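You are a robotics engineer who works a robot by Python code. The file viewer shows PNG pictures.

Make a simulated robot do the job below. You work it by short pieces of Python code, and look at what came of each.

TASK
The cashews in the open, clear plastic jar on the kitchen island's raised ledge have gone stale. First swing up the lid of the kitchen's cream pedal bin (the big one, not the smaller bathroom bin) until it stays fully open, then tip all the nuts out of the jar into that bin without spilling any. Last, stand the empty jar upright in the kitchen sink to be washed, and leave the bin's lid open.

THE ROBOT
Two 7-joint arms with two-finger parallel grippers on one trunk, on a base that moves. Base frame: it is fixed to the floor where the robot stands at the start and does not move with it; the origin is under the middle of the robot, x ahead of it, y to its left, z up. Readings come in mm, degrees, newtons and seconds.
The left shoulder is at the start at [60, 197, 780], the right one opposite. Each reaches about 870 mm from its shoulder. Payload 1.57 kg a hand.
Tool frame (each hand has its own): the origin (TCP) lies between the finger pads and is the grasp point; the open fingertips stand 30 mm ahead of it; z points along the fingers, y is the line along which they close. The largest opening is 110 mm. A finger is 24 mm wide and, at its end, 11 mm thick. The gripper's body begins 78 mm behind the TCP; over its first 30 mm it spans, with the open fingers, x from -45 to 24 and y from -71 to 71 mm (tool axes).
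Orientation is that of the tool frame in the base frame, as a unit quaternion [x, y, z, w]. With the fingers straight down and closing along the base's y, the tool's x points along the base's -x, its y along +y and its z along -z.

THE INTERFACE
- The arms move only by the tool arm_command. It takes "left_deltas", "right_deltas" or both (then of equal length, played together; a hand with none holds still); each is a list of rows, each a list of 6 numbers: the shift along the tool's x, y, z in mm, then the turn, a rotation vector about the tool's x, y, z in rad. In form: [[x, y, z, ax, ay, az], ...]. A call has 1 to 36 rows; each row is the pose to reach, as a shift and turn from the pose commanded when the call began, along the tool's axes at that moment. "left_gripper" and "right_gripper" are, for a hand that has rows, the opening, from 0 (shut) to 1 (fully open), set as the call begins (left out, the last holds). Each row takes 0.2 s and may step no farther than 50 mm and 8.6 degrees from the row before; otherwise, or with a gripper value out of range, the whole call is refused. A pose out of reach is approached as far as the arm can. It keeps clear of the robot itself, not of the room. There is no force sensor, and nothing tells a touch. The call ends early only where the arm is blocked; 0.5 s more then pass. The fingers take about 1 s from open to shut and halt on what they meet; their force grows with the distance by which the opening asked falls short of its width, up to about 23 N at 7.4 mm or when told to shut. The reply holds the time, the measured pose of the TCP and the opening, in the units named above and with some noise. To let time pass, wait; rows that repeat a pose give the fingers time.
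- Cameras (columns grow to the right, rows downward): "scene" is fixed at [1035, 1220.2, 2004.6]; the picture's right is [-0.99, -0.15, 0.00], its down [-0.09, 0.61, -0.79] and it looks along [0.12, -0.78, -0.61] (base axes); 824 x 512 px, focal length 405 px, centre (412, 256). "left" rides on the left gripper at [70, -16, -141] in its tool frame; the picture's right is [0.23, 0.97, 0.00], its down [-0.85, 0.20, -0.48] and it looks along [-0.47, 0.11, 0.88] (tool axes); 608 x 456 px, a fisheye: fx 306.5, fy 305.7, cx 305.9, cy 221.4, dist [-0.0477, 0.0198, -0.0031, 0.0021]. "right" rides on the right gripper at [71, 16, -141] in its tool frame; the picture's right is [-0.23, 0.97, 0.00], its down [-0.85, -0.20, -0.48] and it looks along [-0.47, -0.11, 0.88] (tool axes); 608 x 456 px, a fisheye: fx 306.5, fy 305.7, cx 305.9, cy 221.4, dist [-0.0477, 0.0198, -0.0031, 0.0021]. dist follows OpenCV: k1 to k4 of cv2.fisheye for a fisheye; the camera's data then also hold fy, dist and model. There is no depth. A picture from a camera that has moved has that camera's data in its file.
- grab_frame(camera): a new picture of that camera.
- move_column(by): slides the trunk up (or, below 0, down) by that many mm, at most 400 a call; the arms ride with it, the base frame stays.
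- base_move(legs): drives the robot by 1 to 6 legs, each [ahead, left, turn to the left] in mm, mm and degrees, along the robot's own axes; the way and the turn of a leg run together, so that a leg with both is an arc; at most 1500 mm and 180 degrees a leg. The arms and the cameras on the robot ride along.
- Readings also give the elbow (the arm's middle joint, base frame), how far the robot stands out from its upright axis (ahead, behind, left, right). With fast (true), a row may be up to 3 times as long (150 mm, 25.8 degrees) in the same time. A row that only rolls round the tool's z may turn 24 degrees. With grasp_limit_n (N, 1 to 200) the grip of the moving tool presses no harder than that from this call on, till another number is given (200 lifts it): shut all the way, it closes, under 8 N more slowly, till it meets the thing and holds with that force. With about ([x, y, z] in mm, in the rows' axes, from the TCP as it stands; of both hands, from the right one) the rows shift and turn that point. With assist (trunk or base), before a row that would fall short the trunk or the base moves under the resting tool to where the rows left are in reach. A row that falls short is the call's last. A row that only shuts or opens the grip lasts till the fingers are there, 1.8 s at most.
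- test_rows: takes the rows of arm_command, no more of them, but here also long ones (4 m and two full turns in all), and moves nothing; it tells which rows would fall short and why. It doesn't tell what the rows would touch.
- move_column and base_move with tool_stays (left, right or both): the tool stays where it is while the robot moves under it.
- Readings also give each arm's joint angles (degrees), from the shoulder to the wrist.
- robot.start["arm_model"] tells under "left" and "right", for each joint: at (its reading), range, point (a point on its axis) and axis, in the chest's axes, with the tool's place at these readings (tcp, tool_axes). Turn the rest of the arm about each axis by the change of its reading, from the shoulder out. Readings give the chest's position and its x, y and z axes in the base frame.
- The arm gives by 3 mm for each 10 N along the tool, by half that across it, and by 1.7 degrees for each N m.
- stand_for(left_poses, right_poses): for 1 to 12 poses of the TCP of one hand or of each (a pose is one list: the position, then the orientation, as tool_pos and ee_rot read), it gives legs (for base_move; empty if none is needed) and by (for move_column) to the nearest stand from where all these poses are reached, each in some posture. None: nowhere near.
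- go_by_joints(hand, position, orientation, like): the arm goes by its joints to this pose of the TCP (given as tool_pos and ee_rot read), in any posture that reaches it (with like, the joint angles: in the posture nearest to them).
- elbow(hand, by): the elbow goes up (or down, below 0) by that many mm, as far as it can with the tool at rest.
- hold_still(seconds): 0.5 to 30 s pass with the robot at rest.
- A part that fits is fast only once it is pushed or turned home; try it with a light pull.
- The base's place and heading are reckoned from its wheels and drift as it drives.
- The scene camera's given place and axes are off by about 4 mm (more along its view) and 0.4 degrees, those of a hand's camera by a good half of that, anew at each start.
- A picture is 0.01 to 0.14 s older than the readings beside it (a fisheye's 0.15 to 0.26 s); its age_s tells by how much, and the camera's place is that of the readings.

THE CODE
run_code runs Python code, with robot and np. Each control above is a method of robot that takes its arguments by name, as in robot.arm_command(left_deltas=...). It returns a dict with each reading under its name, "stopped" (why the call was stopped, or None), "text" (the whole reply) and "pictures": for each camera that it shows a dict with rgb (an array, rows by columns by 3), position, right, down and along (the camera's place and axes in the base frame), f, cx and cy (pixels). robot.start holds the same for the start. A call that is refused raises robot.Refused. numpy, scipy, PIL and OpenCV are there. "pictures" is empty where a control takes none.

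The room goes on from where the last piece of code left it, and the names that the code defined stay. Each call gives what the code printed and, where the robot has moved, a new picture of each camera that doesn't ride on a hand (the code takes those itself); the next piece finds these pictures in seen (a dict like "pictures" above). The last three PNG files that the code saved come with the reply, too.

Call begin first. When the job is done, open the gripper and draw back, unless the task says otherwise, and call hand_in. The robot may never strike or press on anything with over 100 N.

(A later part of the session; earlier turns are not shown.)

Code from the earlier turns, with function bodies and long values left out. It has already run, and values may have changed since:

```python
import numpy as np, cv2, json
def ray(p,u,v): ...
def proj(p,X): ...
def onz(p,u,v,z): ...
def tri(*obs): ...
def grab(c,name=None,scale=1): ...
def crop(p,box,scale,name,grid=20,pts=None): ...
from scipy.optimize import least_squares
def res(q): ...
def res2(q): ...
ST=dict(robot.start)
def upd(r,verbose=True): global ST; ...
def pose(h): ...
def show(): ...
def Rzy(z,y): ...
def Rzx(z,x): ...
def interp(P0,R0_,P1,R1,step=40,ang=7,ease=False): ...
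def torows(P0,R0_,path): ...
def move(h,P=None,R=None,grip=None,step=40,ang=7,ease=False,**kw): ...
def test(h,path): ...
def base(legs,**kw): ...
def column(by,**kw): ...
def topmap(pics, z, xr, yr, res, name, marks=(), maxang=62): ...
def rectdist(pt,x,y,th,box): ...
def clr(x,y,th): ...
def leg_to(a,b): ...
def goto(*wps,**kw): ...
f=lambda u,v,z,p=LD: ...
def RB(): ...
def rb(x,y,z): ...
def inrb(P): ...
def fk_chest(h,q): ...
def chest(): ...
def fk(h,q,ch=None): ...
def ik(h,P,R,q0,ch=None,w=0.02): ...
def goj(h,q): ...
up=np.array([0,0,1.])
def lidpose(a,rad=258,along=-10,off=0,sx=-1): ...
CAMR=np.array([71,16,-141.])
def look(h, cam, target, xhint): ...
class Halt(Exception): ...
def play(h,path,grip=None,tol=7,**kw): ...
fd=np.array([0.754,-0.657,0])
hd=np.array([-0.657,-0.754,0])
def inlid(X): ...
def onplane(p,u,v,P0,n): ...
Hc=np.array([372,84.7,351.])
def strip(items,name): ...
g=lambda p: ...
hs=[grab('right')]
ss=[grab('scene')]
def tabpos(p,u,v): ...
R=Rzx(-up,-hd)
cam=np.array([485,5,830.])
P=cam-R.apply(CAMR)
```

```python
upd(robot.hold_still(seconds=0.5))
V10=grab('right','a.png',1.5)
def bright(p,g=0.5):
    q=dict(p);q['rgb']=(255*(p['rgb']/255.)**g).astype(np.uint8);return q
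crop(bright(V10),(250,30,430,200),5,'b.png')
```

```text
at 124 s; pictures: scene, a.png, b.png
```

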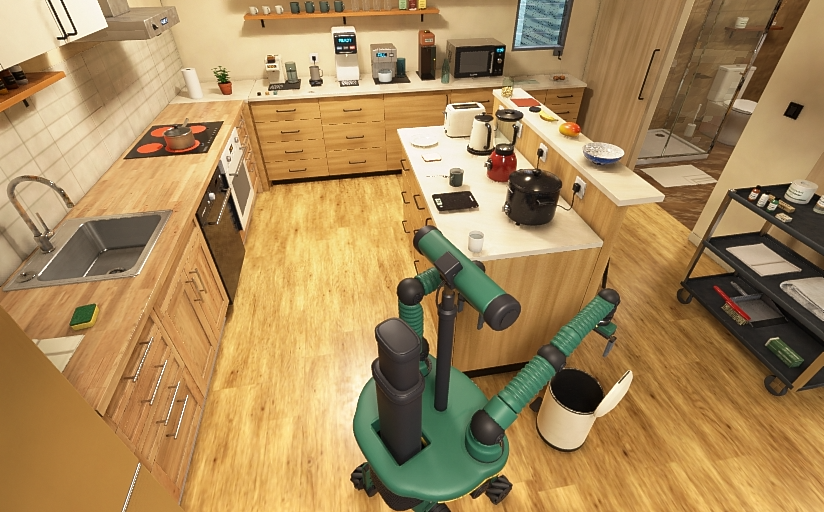

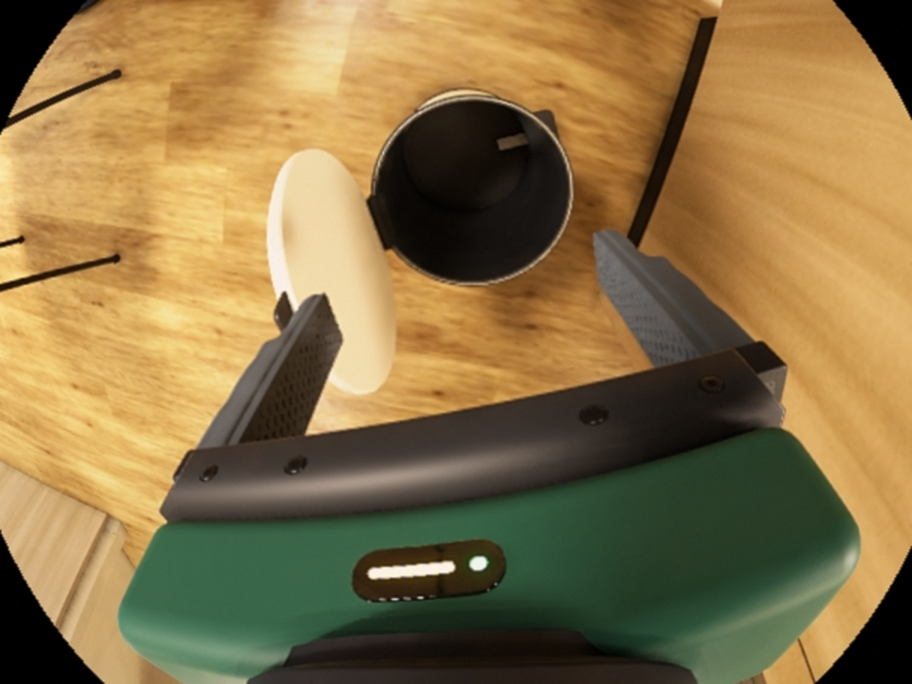

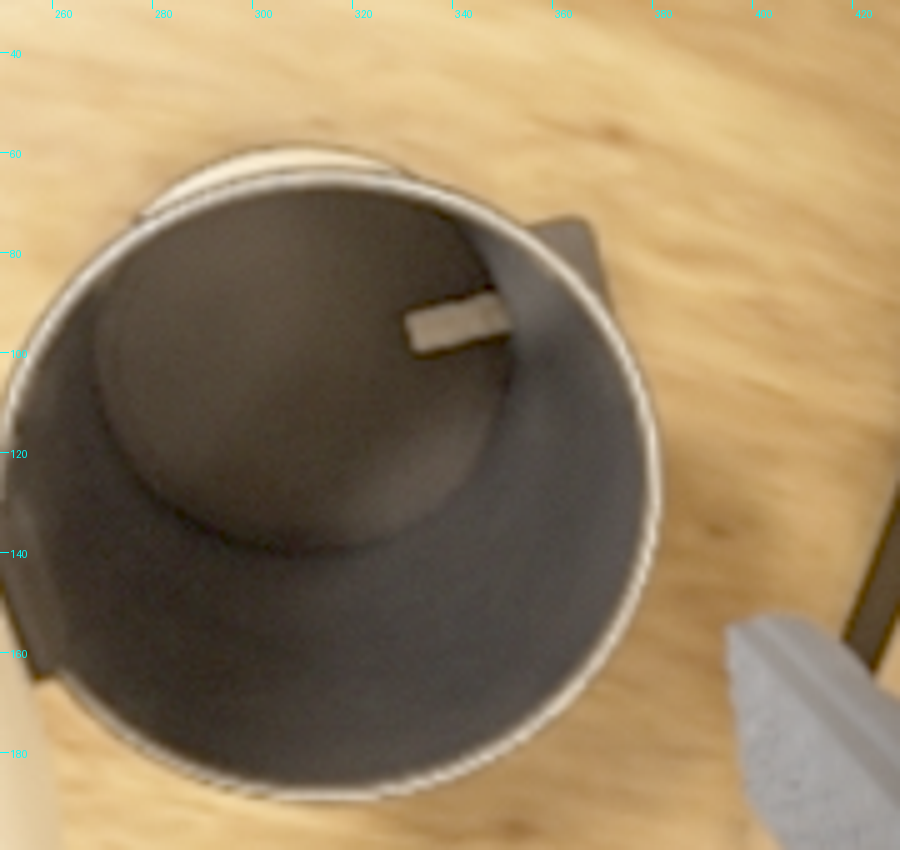

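```python
def fitcirc(obs,z0,fixz=False,c0=None):
    def rs(q):
        z=z0 if fixz else q[3]
        return [np.hypot(*(onz(p,u,v,z)[:2]-q[:2]))-q[2] for p,uv in obs for u,v in uv]
    pts=np.array([onz(p,u,v,z0) for p,uv in obs for u,v in uv]);c=pts.mean(0)
    s=least_squares(rs,[c[0],c[1],np.linalg.norm(pts-c,axis=1).mean()]+([] if fixz else [z0]));return s.x,np.round(s.fun,1)
print(fitcirc([(V10,[(313,64.5),(380.5,125),(315,188.5),(251,112),(360,82),(360,172),(275,175),(270,80)])],347,True))
U=np.array([0.946,0.325,0]);U/=np.linalg.norm(U);Vv=np.array([-U[1],U[0],0]);O=np.array([1082,-173,0.]);TH=np.degrees(np.arctan2(U[1],U[0]))
def rm(u,v,z=0): return O+U*u+Vv*v+up*z
def inrm(P): d=np.array(list(P)+[0]*(3-len(P)))-O;return np.array([d@U,d@Vv,d[2]])
def stand(u,v,h): P=rm(u,v);return (P[0],P[1],h+TH)
qT=[0,-10,0,118,0,72,0]
goj('right',qT)
column(400)
goto(stand(560,480,-130),stand(600,300,-90))
show()
RH=grab('right','a.png',1.5)
```

```text
(array([465.388,  10.089, 119.094]), array([-0.4, -0. ,  0.3,  0. , -1.2,  1.3, -1.6,  1.7]))
right [705.5 299.2 771.2] [-0.9, -10.3, -1.1, 118.4, -0.1, 71.7, -0.2]
chest [1088.5, 410.0, 1162.6] [-661.0, 329.0]
base [1555.3, 300.1, -70.2] out [391.0, 328.0, 292.0, 287.0]
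t 137.0
left_tool_pos [1858.3   45.3 1173.3]
left_ee_rot [ 0.575  0.818  0.002 -0.002]
left_gripper_width 110.0
left_joint angles [  2.3 -10.3   2.1 117.7   0.4  72.8  -0.3]
left_elbow [1752.8  331.2 1475.4]
right_tool_pos [1486.6  -89.  1172.3]
right_ee_rot [0.574 0.819 0.001 0.   ]
right_gripper_width 110.0
right_joint angles [  0.3 -10.3   0.  118.    0.1  72.2  -0.4]
right_elbow [1380.1  200.  1476.6]
trunk travel left (down, up) [-659.  331.]
robot x, y, heading [1555.3  300.1  -70.2]
stands out [391. 328. 292. 287.]
chest position [1555.4  301.7 1163.3]
at 137 s; pictures: scene, a.png
```

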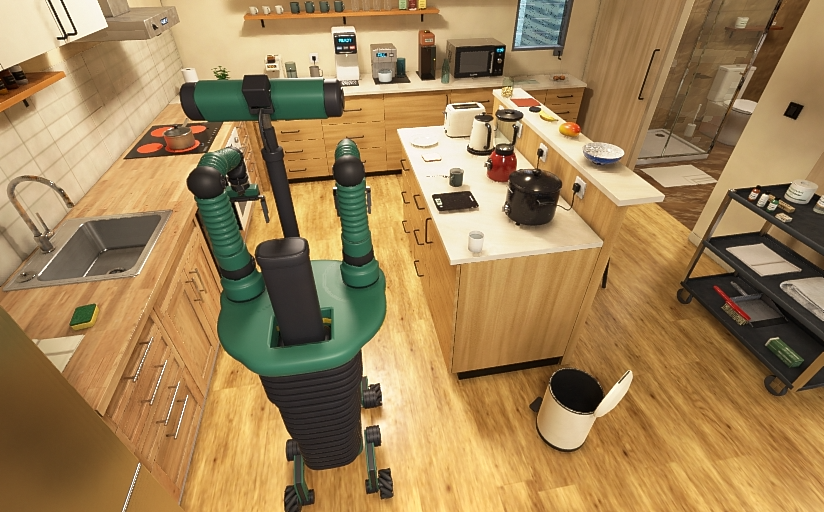

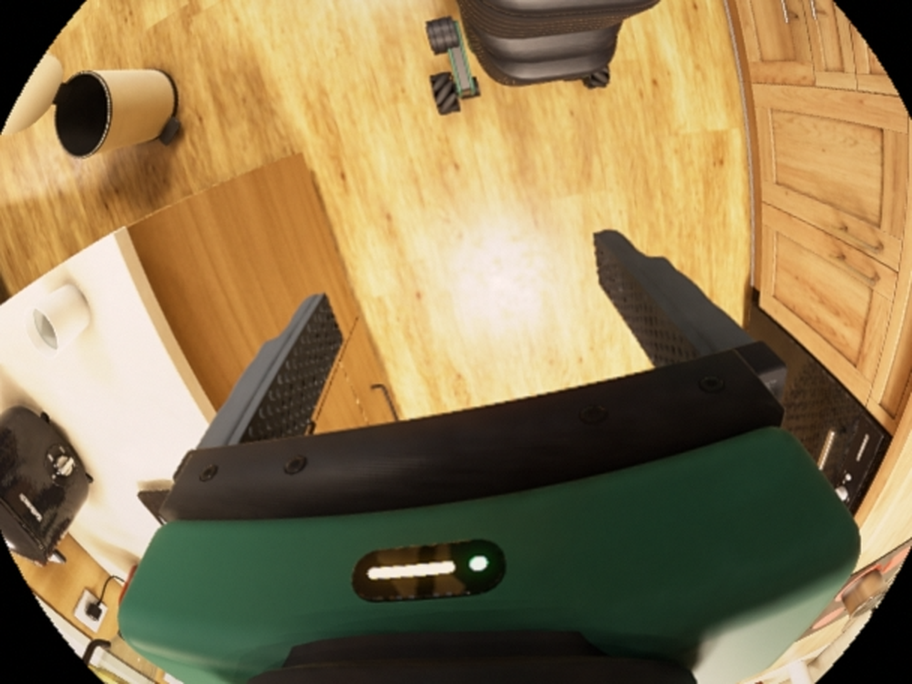

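```python
goto(stand(600,-900,-90),stand(600,-1850,-90))
RI=grab('right','a.png',1.5);LI=grab('left','b.png',1.5)
print(inrm(ST['robot x, y, heading'][:2]))
```

```text
base [2275.8, -1721.3, -70.1] out [389.0, 332.0, 292.0, 289.0]
[  625.968 -1852.176     0.   ]
at 148 s; pictures: scene, a.png, b.png
```

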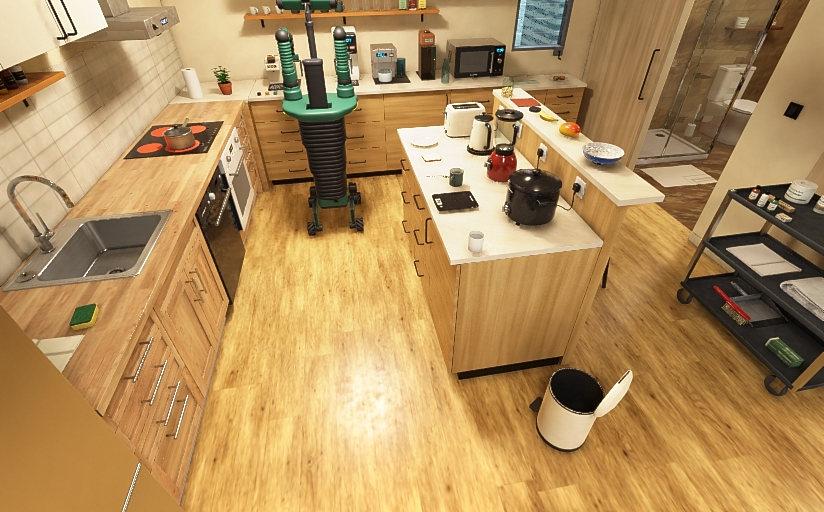

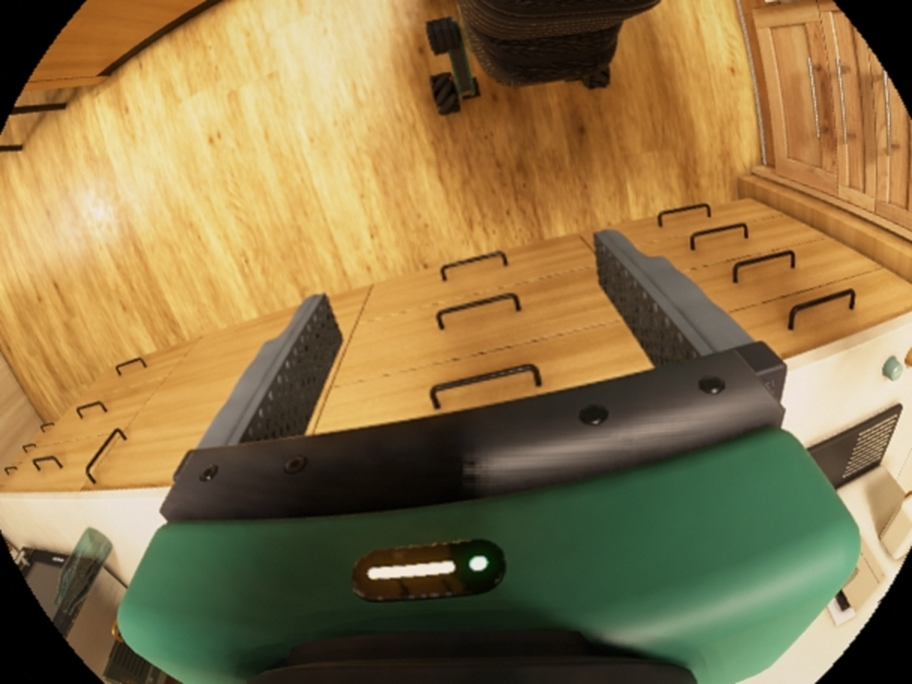

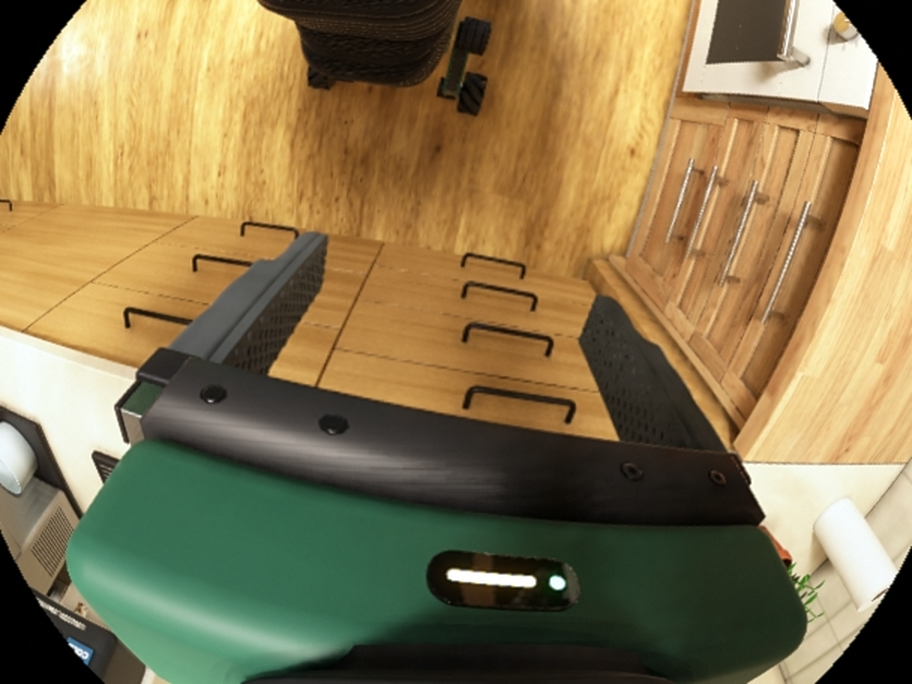

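```python
print('handle',inrm(tri((RI,432/1.5,388/1.5),(LI,125/1.5,310/1.5))[0]))
print('counter edge',inrm(onz(RI,100/1.5,489/1.5,900)),inrm(onz(RI,850/1.5,337/1.5,900)),inrm(onz(LI,50/1.5,340/1.5,900)))
print('island plinth',inrm(onz(RI,105/1.5,75/1.5,0)),inrm(onz(RI,215/1.5,2/1.5,0)))
goto(stand(600,-2020,-135),stand(500,-2090,-180))
RJ=grab('right','a.png',1.5);LJ=grab('left','b.png',1.5)
print(inrm(ST['robot x, y, heading'][:2]))
```

```text
handle [  327.484 -2511.049   755.267]
counter edge [ -350.902 -2542.084   900.   ] [  957.095 -2474.62    900.   ] [  267.913 -2503.855   900.   ]
island plinth [ -675.844 -1587.984     0.   ] [ -180.431 -1561.158     0.   ]
base [2230.9, -1986.1, -162.4] out [392.0, 328.0, 294.0, 297.0]
[  497.467 -2088.02      0.   ]
at 153 s; pictures: scene, a.png, b.png
```

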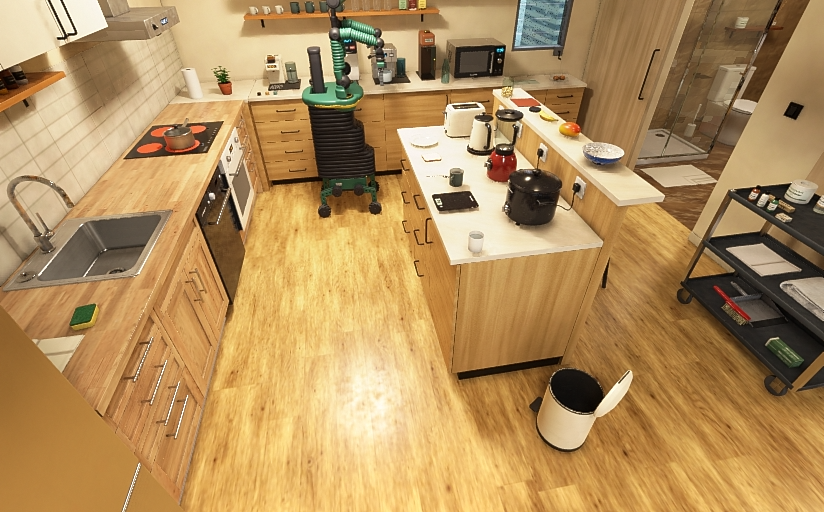

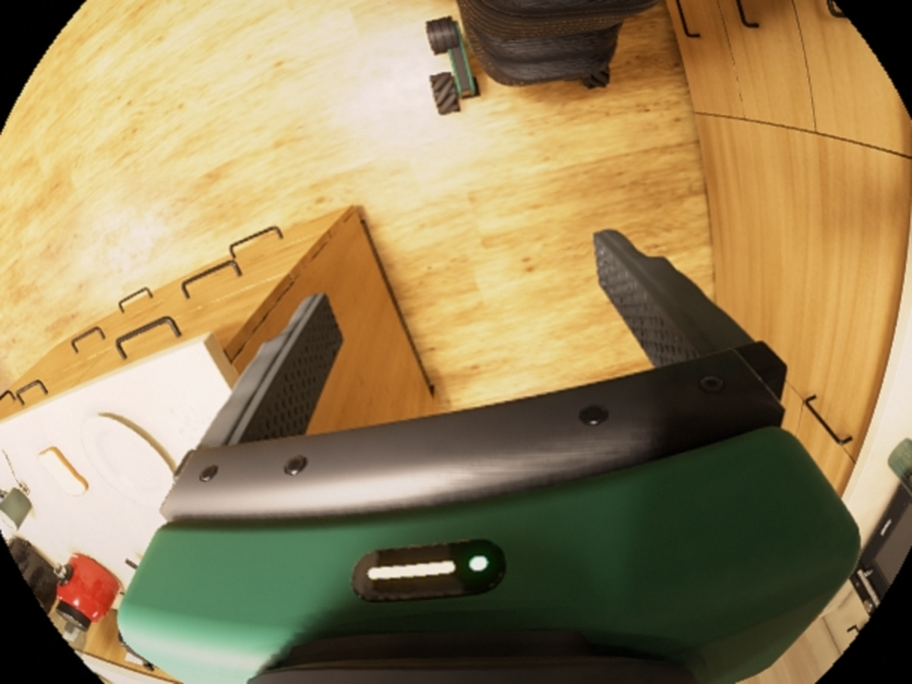

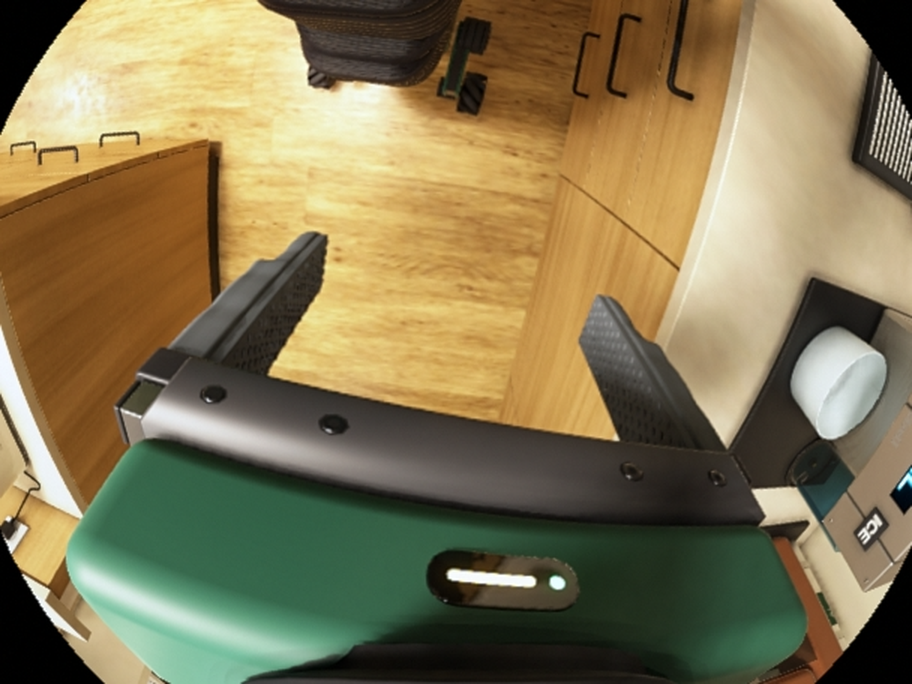

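```python
print('island corner',inrm(onz(RJ,208/1.5,335/1.5,900)),'plinth',inrm(onz(RJ,360/1.5,220/1.5,0)),inrm(onz(RJ,432/1.5,392/1.5,0)))
print('counter edge',inrm(onz(LJ,752/1.5,10/1.5,900)),inrm(onz(LJ,665/1.5,340/1.5,900)),inrm(onz(RJ,845/1.5,500/1.5,900)))
column(130)
goto(stand(150,-2030,-178))
print(inrm(ST['robot x, y, heading'][:2]))
J0=rm(-746,-1430,1210)
P,R=pose('right')
cam=rm(-250,-1750,1480)
P,R=look('right',cam,J0+up*-60,-up);print(inrm(P),ik('right',P,R,qT))
```

```text
island corner [   75.976 -1560.577   900.   ] plinth [  -25.249 -1532.276     0.   ] [ -677.568 -1569.916     0.   ]
counter edge [  417.459 -2520.616   900.   ] [   33.651 -2536.445   900.   ] [ -613.254 -2559.335   900.   ]
chest [2230.1, -1987.3, 1292.0] [-789.0, 201.0]
base [1893.4, -2043.1, -158.6] out [392.0, 325.0, 299.0, 295.0]
[  159.759 -2032.27      0.   ]
[ -373.857 -1651.052  1473.167] (array([ 20.147,  -9.664,   3.511, 108.719, -37.262,  26.377,  43.919]), np.float64(0.02569530672018676))
at 158 s; pictures: scene
```

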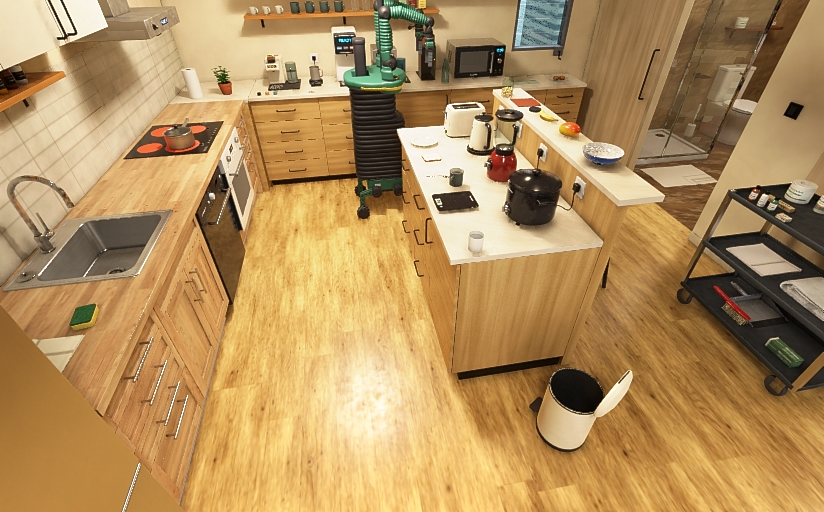

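```python
q,e=ik('right',P,R,qT)
goj('right',q)
upd(robot.hold_still(seconds=0.5))
J1=grab('right','a.png',1.5)
```

```text
right [ 1263.9 -1856.5  1473.3] [16.8, -9.3, 0.5, 107.9, -37.1, 27.4, 43.7]
at 160 s; pictures: scene, a.png
```

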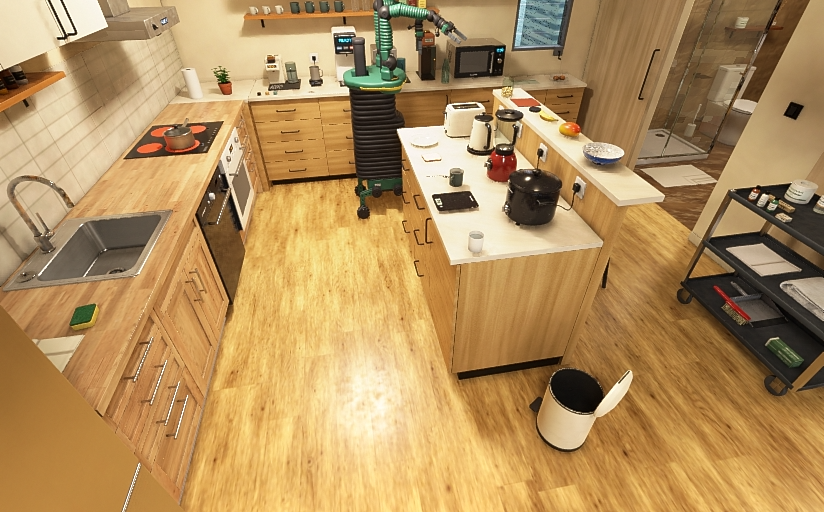

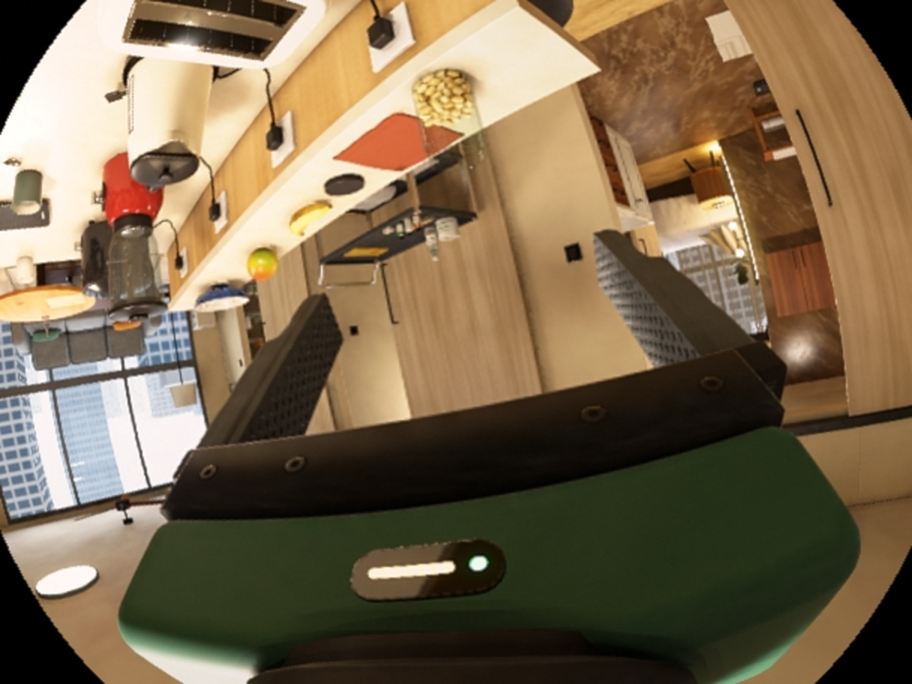

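```python
crop(J1,(250,25,350,135),9,'a.png',grid=10)
for z in (1140,1150): print(z,'jar',inrm(onz(J1,293,58,z)),'ledge corner',inrm(onz(J1,400,47,z)),'edge',inrm(onz(J1,330,3,z)),inrm(onz(J1,230,85,z)),inrm(onz(J1,350,6,z)))
print('toaster',inrm(onz(J1,205,20,1090)),inrm(onz(J1,80,30,1090)))
```

```text
1140 jar [ -692.98  -1440.765  1140.   ] ledge corner [ -841.727 -1618.076  1140.   ] edge [ -610.983 -1592.695  1140.   ] [ -645.763 -1295.388  1140.   ] [ -642.534 -1611.369  1140.   ]
1150 jar [ -680.049 -1449.794  1150.   ] ledge corner [ -824.426 -1621.896  1150.   ] edge [ -600.461 -1597.261  1150.   ] [ -634.219 -1308.688  1150.   ] [ -631.084 -1615.386  1150.   ]
toaster [ -505.592 -1410.381  1090.   ] [ -299.085 -1323.123  1090.   ]
at 160 s; pictures: a.png
```

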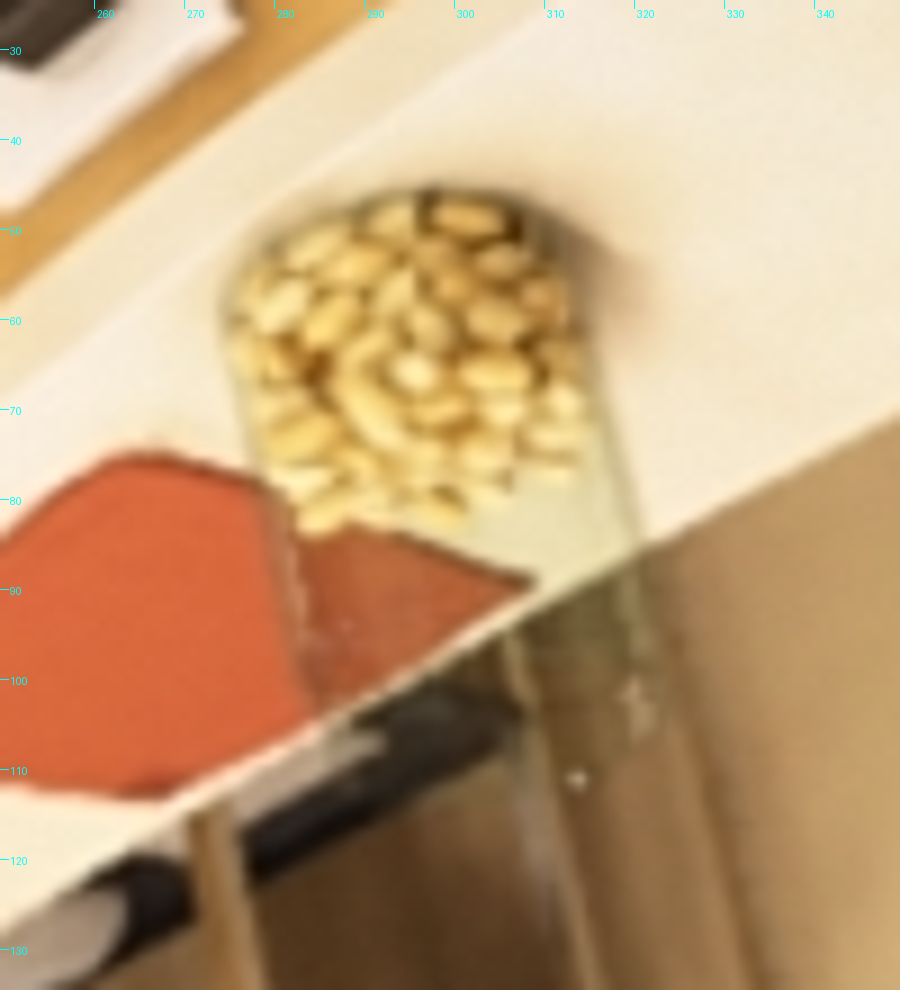

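```python
goto(stand(-40,-2035,-182))
print(inrm(ST['robot x, y, heading'][:2]),inrm(pose('right')[0]))
J0=rm(-685,-1445,1215)
Js=[]
upd(robot.hold_still(seconds=0.5))
for i,(cam,tg) in enumerate([(rm(-520,-1700,1400),J0+up*-40),(rm(-400,-1500,1390),J0+up*-40)]):
    P,R=look('right',cam,tg,-up);q,e=ik('right',P,R,ST['right_joint angles']);print(inrm(P),q,e)
```

```text
base [1705.6, -2107.8, -163.1] out [586.0, 328.0, 303.0, 474.0]
[  -38.874 -2032.441     0.   ] [ -546.143 -1613.704  1472.7  ]
[ -591.076 -1560.703  1373.12 ] [  9.213  13.124  -5.019  96.327 -54.314  39.261  75.306] 0.009704264111795254
[ -549.713 -1454.813  1363.128] [101.041  39.361  77.577  91.216 -20.495  29.532 -22.792] 0.023590354489579825
at 162 s; pictures: scene
```

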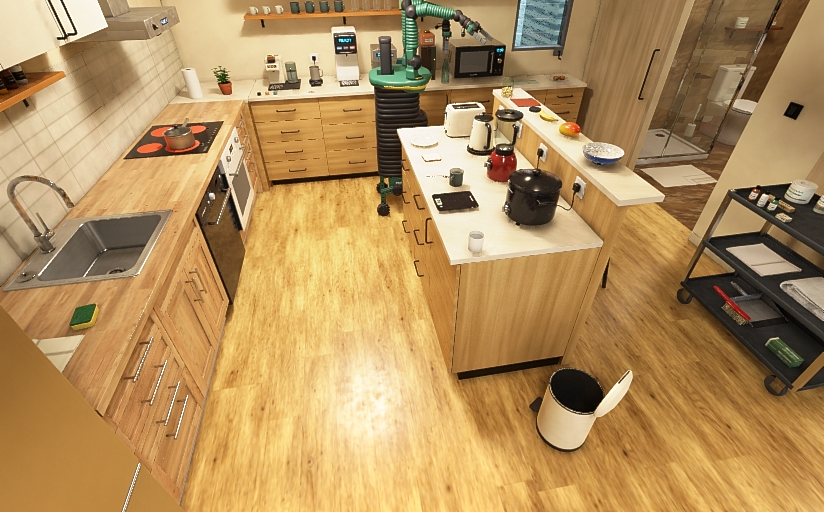

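```python
for i,(cam,tg) in enumerate([(rm(-600,-1660,1470),J0+up*-110),(rm(-500,-1480,1480),J0+up*-130)]):
    P,R=look('right',cam,tg,-up);q,e=ik('right',P,R,ST['right_joint angles'] if i==0 else q);print(inrm(P),q,e)
    if e<1:
        goj('right',q);upd(robot.hold_still(seconds=0.6))
        Js.append(grab('right','ab'[i]+'.png',1.5))
```

```text
[ -634.912 -1528.174  1388.876] [ 19.157  41.164   2.061  38.4   -25.51   78.701  48.609] 0.05317263931555592
right [  977.7 -1824.6  1388.7] [18.3, 39.9, -0.4, 40.5, -23.7, 77.4, 48.5]
[ -619.612 -1441.087  1383.27 ] [ 42.115  55.173  23.034  13.068  -8.762  87.94  -25.721] 15.65447045982965
at 166 s; pictures: scene, a.png
```

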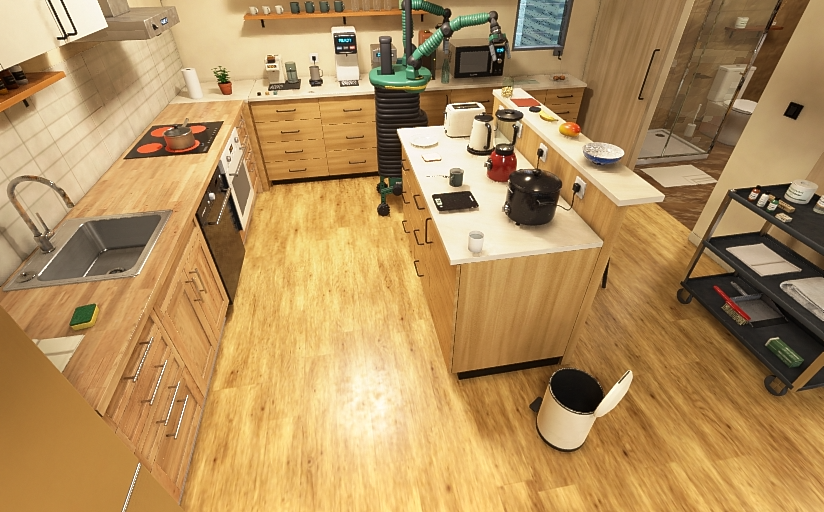

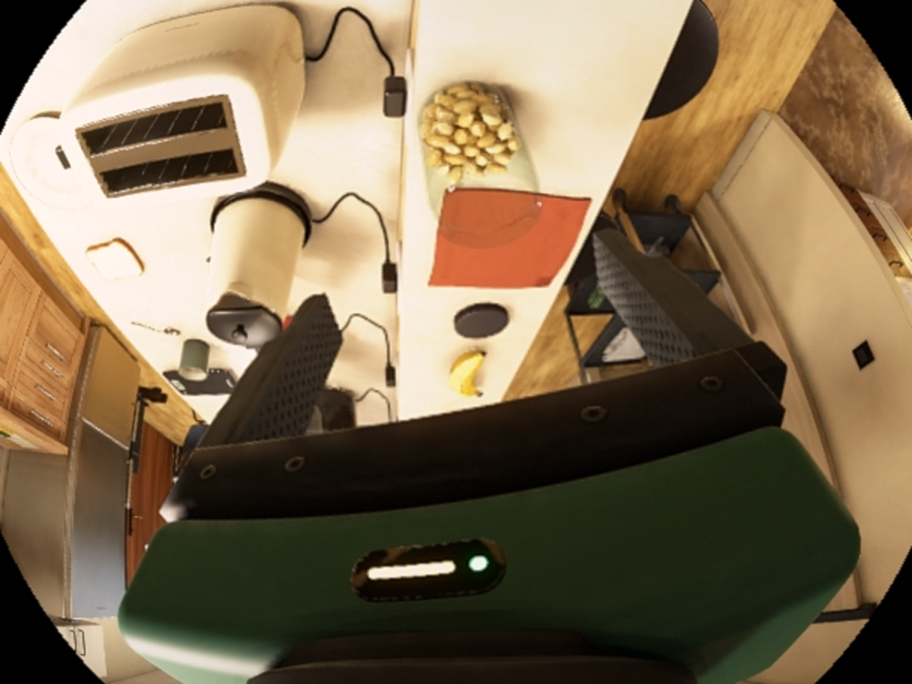

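```python
crop(Js[0],(260,40,380,180),7,'b.png',grid=10)
ad=-U*np.cos(np.radians(38))+Vv*np.sin(np.radians(38))
Rg=Rzx(ad,-up)
for back,z in ((0,1225),(120,1225),(150,1320),(150,1380)):
    P=rm(-685,-1445,z)-ad*back
    q,e=ik('right',P,Rg,[25,20,0,110,0,-45,0]);print(back,z,q,e,inrm(fk('right',q)[2][3]),inrm(fk('right',q)[2][5]))
```

```text
0 1225 [ 26.856  51.042  -2.482  94.802   8.996 -55.939  -3.159] 0.0048227024227389635 [ -322.673 -1704.563  1461.034] [ -493.543 -1594.649  1225.01 ]
120 1225 [ 24.572  39.403  -1.855 123.748  10.297 -73.234  -1.846] 0.005667743705195072 [ -292.739 -1731.793  1510.833] [ -398.986 -1668.526  1225.012]
150 1320 [ 23.61   19.708  -1.877 131.403  11.944 -61.558  -5.153] 0.004207485407640141 [ -216.541 -1772.664  1573.833] [ -375.346 -1686.996  1320.008]
150 1380 [ 23.741  10.387  -1.687 129.154  13.647 -50.334  -8.544] 0.00432820881210198 [ -173.937 -1793.096  1592.518] [ -375.346 -1686.996  1380.005]
at 166 s; pictures: b.png
```

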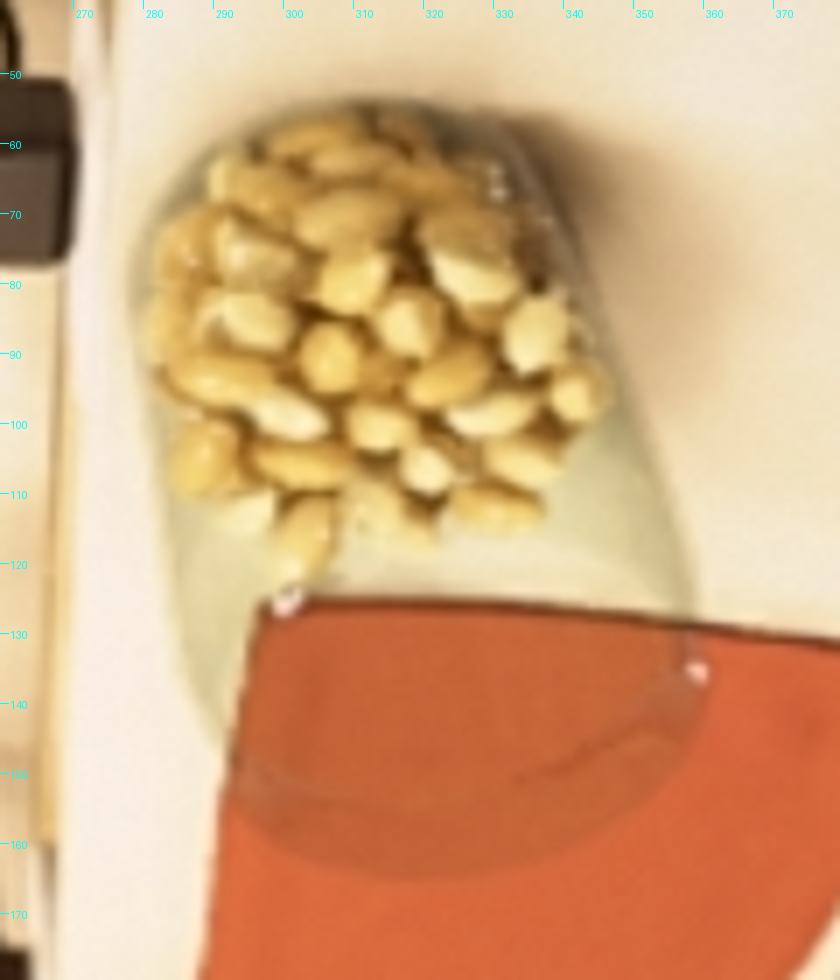

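```python
P,R=pose('right')
move('right',rm(-500,-1640,1420),None,step=30)
q,e=ik('right',rm(-685,-1445,1400)-ad*160,Rg,[25,20,0,110,0,-45,0])
q0=np.array(ST['right_joint angles'])
print([inrm(fk('right',q0+(q-q0)*t)[0]).round() for t in np.linspace(0,1,6)])
goj('right',q)
move('right',rm(-685,-1445,1330)-ad*160,Rg,step=25)
upd(robot.hold_still(seconds=0.6));Js.append(grab('right','a.png',1.5))
move('right',rm(-685,-1445,1260)-ad*150,Rg,step=25)
upd(robot.hold_still(seconds=0.6));Js.append(grab('right','b.png',1.5))
```

```text
right at [ 1145.3 -1884.9  1421.7] err 4.0 0.1 w 110.0 J [9.5, 3.1, -0.2, 88.3, -28.1, 71.4, 61.7] elbow [1538.5, -1943.6, 1600.4]
[array([ -494., -1639.,  1426.]), array([ -556., -1649.,  1385.]), array([ -600., -1650.,  1368.]), array([ -619., -1632.,  1369.]), array([ -608., -1592.,  1382.]), array([ -559., -1544.,  1400.])]
right [ 1055.  -1814.7  1399.1] [21.0, 5.9, -4.3, 130.0, 14.5, -46.6, -9.9]
right at [ 1055.6 -1815.8  1329.7] err 1.6 0.3 w 110.0 J [21.1, 16.5, -4.1, 133.7, 12.3, -60.8, -4.9] elbow [1466.9, -1929.9, 1581.4]
right at [ 1042.9 -1811.2  1258.9] err 2.8 0.6 w 110.0 J [23.8, 30.4, -1.7, 131.2, 11.1, -71.8, -2.2] elbow [1405.1, -1913.7, 1543.3]
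at 175 s; pictures: scene, a.png, b.png
```

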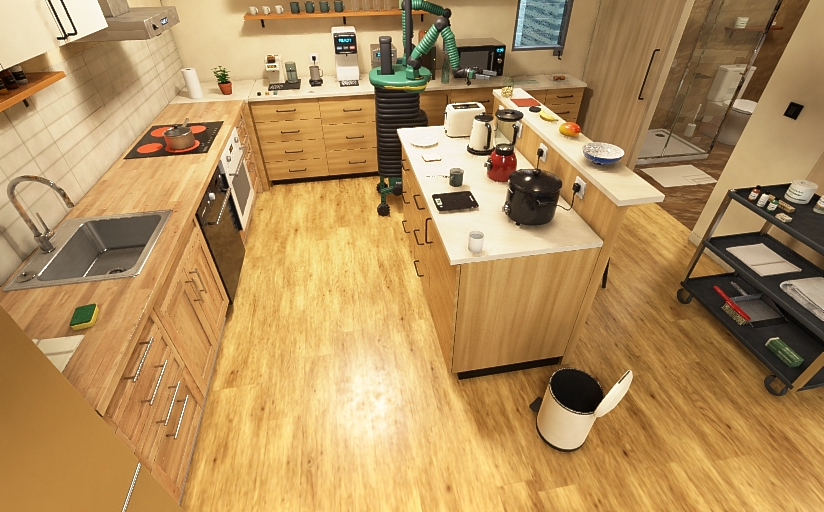

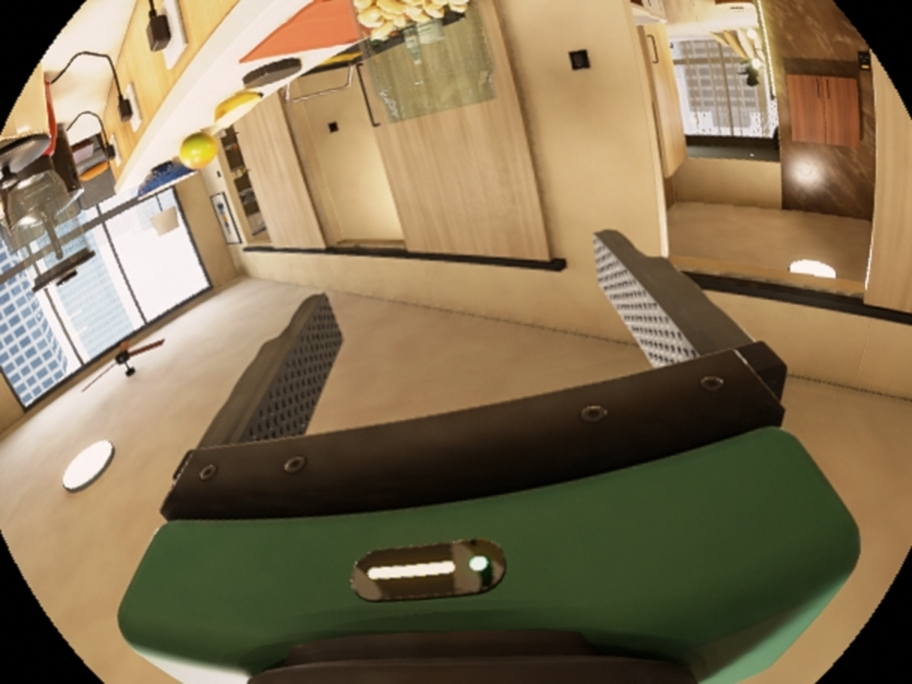

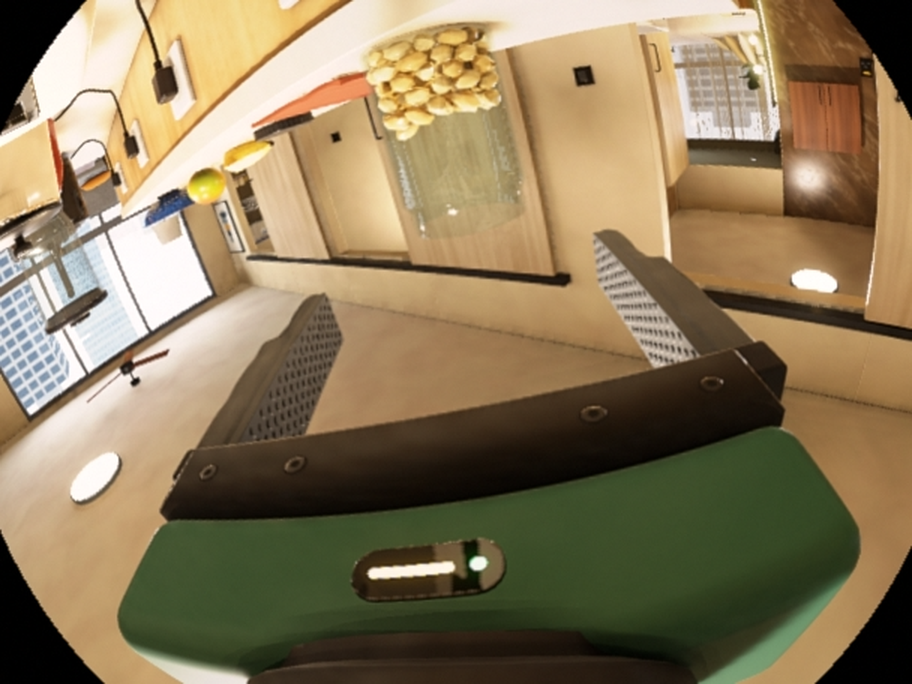

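```python
crop(Js[2],(230,5,370,170),6,'a.png',grid=10)
crop(Js[1],(225,0,345,95),7,'b.png',grid=10)
```

```text
at 175 s; pictures: a.png, b.png
```

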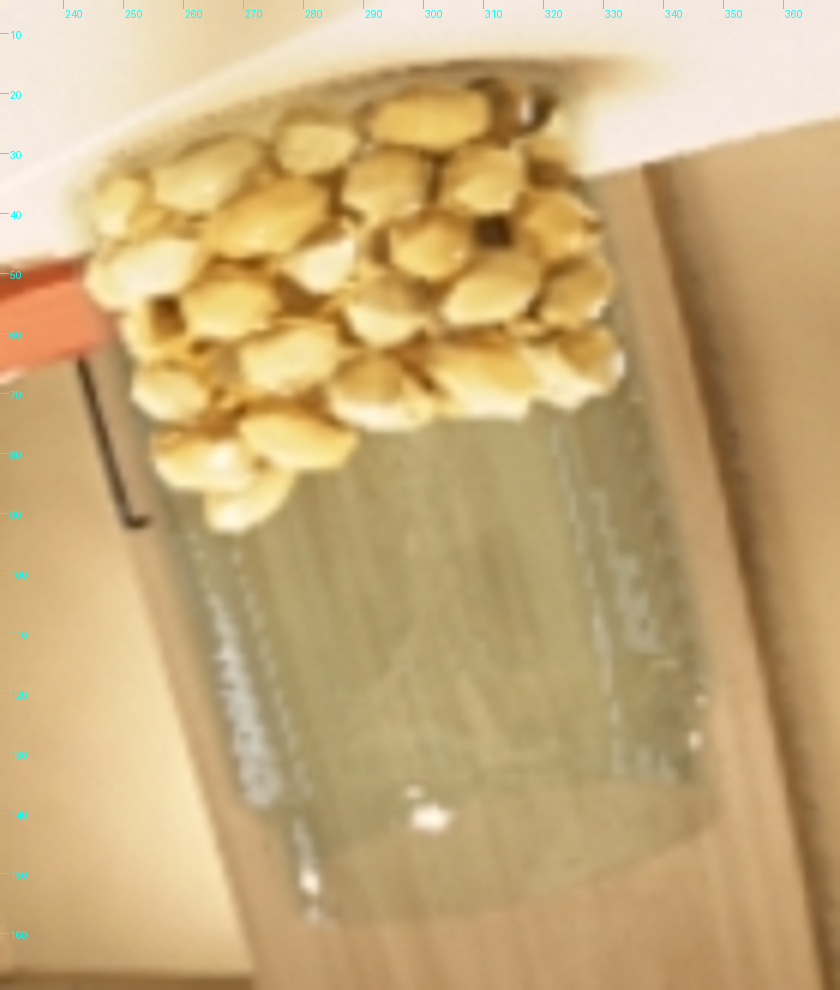

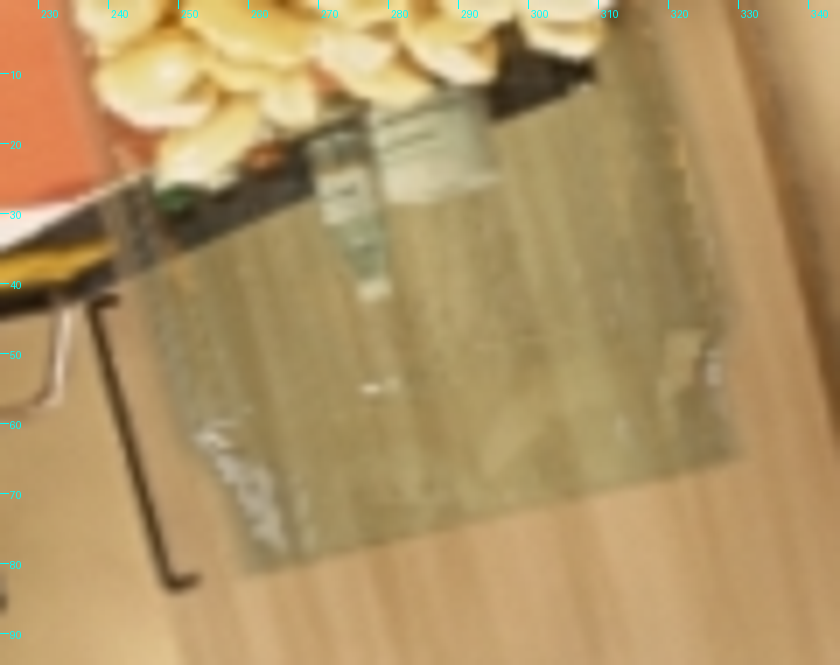

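```python
sil=[(Js[2],[(242.5,48),(255,90),(268,135),(329,36),(337,68),(347,112)]),(Js[1],[(240,30),(250,60),(319,8),(327,40)]),(Js[0],[(278.5,85),(284.5,130),(341,72),(355.5,110)])]
def rs(q):
    out=[]
    for p,uv in sil:
        for u,v in uv:
            o,d=ray(p,u,v);d2=d[:2]/np.linalg.norm(d[:2]);w=q[:2]-o[:2];out.append(abs(d2[0]*w[1]-d2[1]*w[0])-q[2])
    return out
s=least_squares(rs,[*J0[:2],42]);print(s.x,s.fun.round(1),inrm(s.x[:2]));JC=np.r_[s.x[:2],0];JR=s.x[2]
def zat(p,u,v,c,r,near=True):
    o,d=ray(p,u,v);w=o[:2]-c[:2];a=d[:2]@d[:2];b=w@d[:2];cc=w@w-r*r;D=max(b*b-a*cc,0)
    t=(-b-(1 if near else -1)*np.sqrt(D))/a;return o+d*t
print('cam z',Js[1]['position'][2])
print('rim',zat(Js[1],295,73,JC,36),zat(Js[2],315,155,JC,36),zat(Js[2],312,136,JC,36,False),zat(Js[0],322,165,JC,36,False))
print('bottom',zat(Js[2],283,18,JC,JR-2),zat(Js[0],308,53.5,JC,JR-2))
print('shoulder',zat(Js[2],269,140,JC,JR),zat(Js[1],251,64,JC,JR))
for u,v in [(260,81),(330,64.5)]:
    o,d=ray(Js[1],u,v);d2=d[:2]/np.linalg.norm(d[:2]);w=JC[:2]-o[:2];print('neck r',d2[0]*w[1]-d2[1]*w[0])
print('nut top',zat(Js[2],300,74,JC,JR-2))
print('paper corners',tri((Js[0],296,126),(Js[1],210,1))[0],tri((Js[0],286,190),(Js[1],160,41),(Js[2],168,84)))
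```

```text
[  903.219 -1767.585    38.873] [ 0.2 -0.4 -0.6  0.1  0.2  0.2  0.4 -1.4 -1.3 -1.5  1.4  0.5  1.5  0.8] [ -687.181 -1449.982     0.   ]
cam z 1259.0
rim [  936.657 -1780.924  1260.343] [  936.735 -1780.727  1260.043] [  868.997 -1756.412  1258.904] [  887.479 -1735.209  1255.75 ]
bottom [  936.524 -1783.41   1139.071] [  922.91  -1798.761  1133.521]
shoulder [  925.723 -1735.888  1242.669] [  929.807 -1739.226  1241.394]
neck r 33.58703945493346
neck r -34.63639665284164
nut top [  935.808 -1784.837  1189.392]
paper corners [  884.065 -1688.278  1145.574] (array([  825.998, -1542.444,  1143.619]), [1.4, 1.0, 0.8])
at 175 s; pictures: none, as the robot has not moved
```

```python
f=lambda u,v,z:inrm(onz(Js[0],u/1.5,v/1.5,z)).round()
print('edge',f(420,5,1139),f(405,200,1139),'toaster',f(228,95,1085),f(76,130,1085),f(255,60,1070),f(100,85,1070))
print('toaster slot corner',inrm(tri((Js[0],245/1.5,175/1.5),(J1,268/1.5,62/1.5))[0]))
G=JC+up*1207
move('right',G-ad*130,Rg,step=20)
move('right',G-ad*80,Rg,step=15)
upd(robot.hold_still(seconds=0.6));Js.append(grab('right','a.png',1.5))
ring=lambda c,r,z,n=24:np.array([[c[0]+r*np.cos(t),c[1]+r*np.sin(t),z] for t in np.linspace(0,2*np.pi,n,endpoint=False)])
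crop(Js[-1],(180,40,440,280),4,'b.png',pts=np.r_[ring(JC,40,1139),ring(JC,40,1207),ring(JC,34.5,1259)])
```

```text
edge [ -635. -1552.  1139.] [ -647. -1350.  1139.] toaster [ -470. -1445.  1085.] [ -284. -1433.  1085.] [ -496. -1473.  1070.] [ -323. -1473.  1070.]
toaster slot corner [ -481.868 -1359.24   1108.648]
right at [ 1026.7 -1809.   1206.8] err 1.2 0.3 w 110.0 J [23.7, 41.4, -1.9, 125.7, 11.1, -77.3, -1.2] elbow [1363.9, -1908.0, 1502.6]
right at [  978.3 -1792.5  1209.4] err 2.7 0.2 w 110.0 J [24.5, 45.0, -2.5, 114.7, 10.3, -70.0, -1.8] elbow [1347.1, -1905.7, 1488.3]
at 178 s; pictures: scene, a.png, b.png
```

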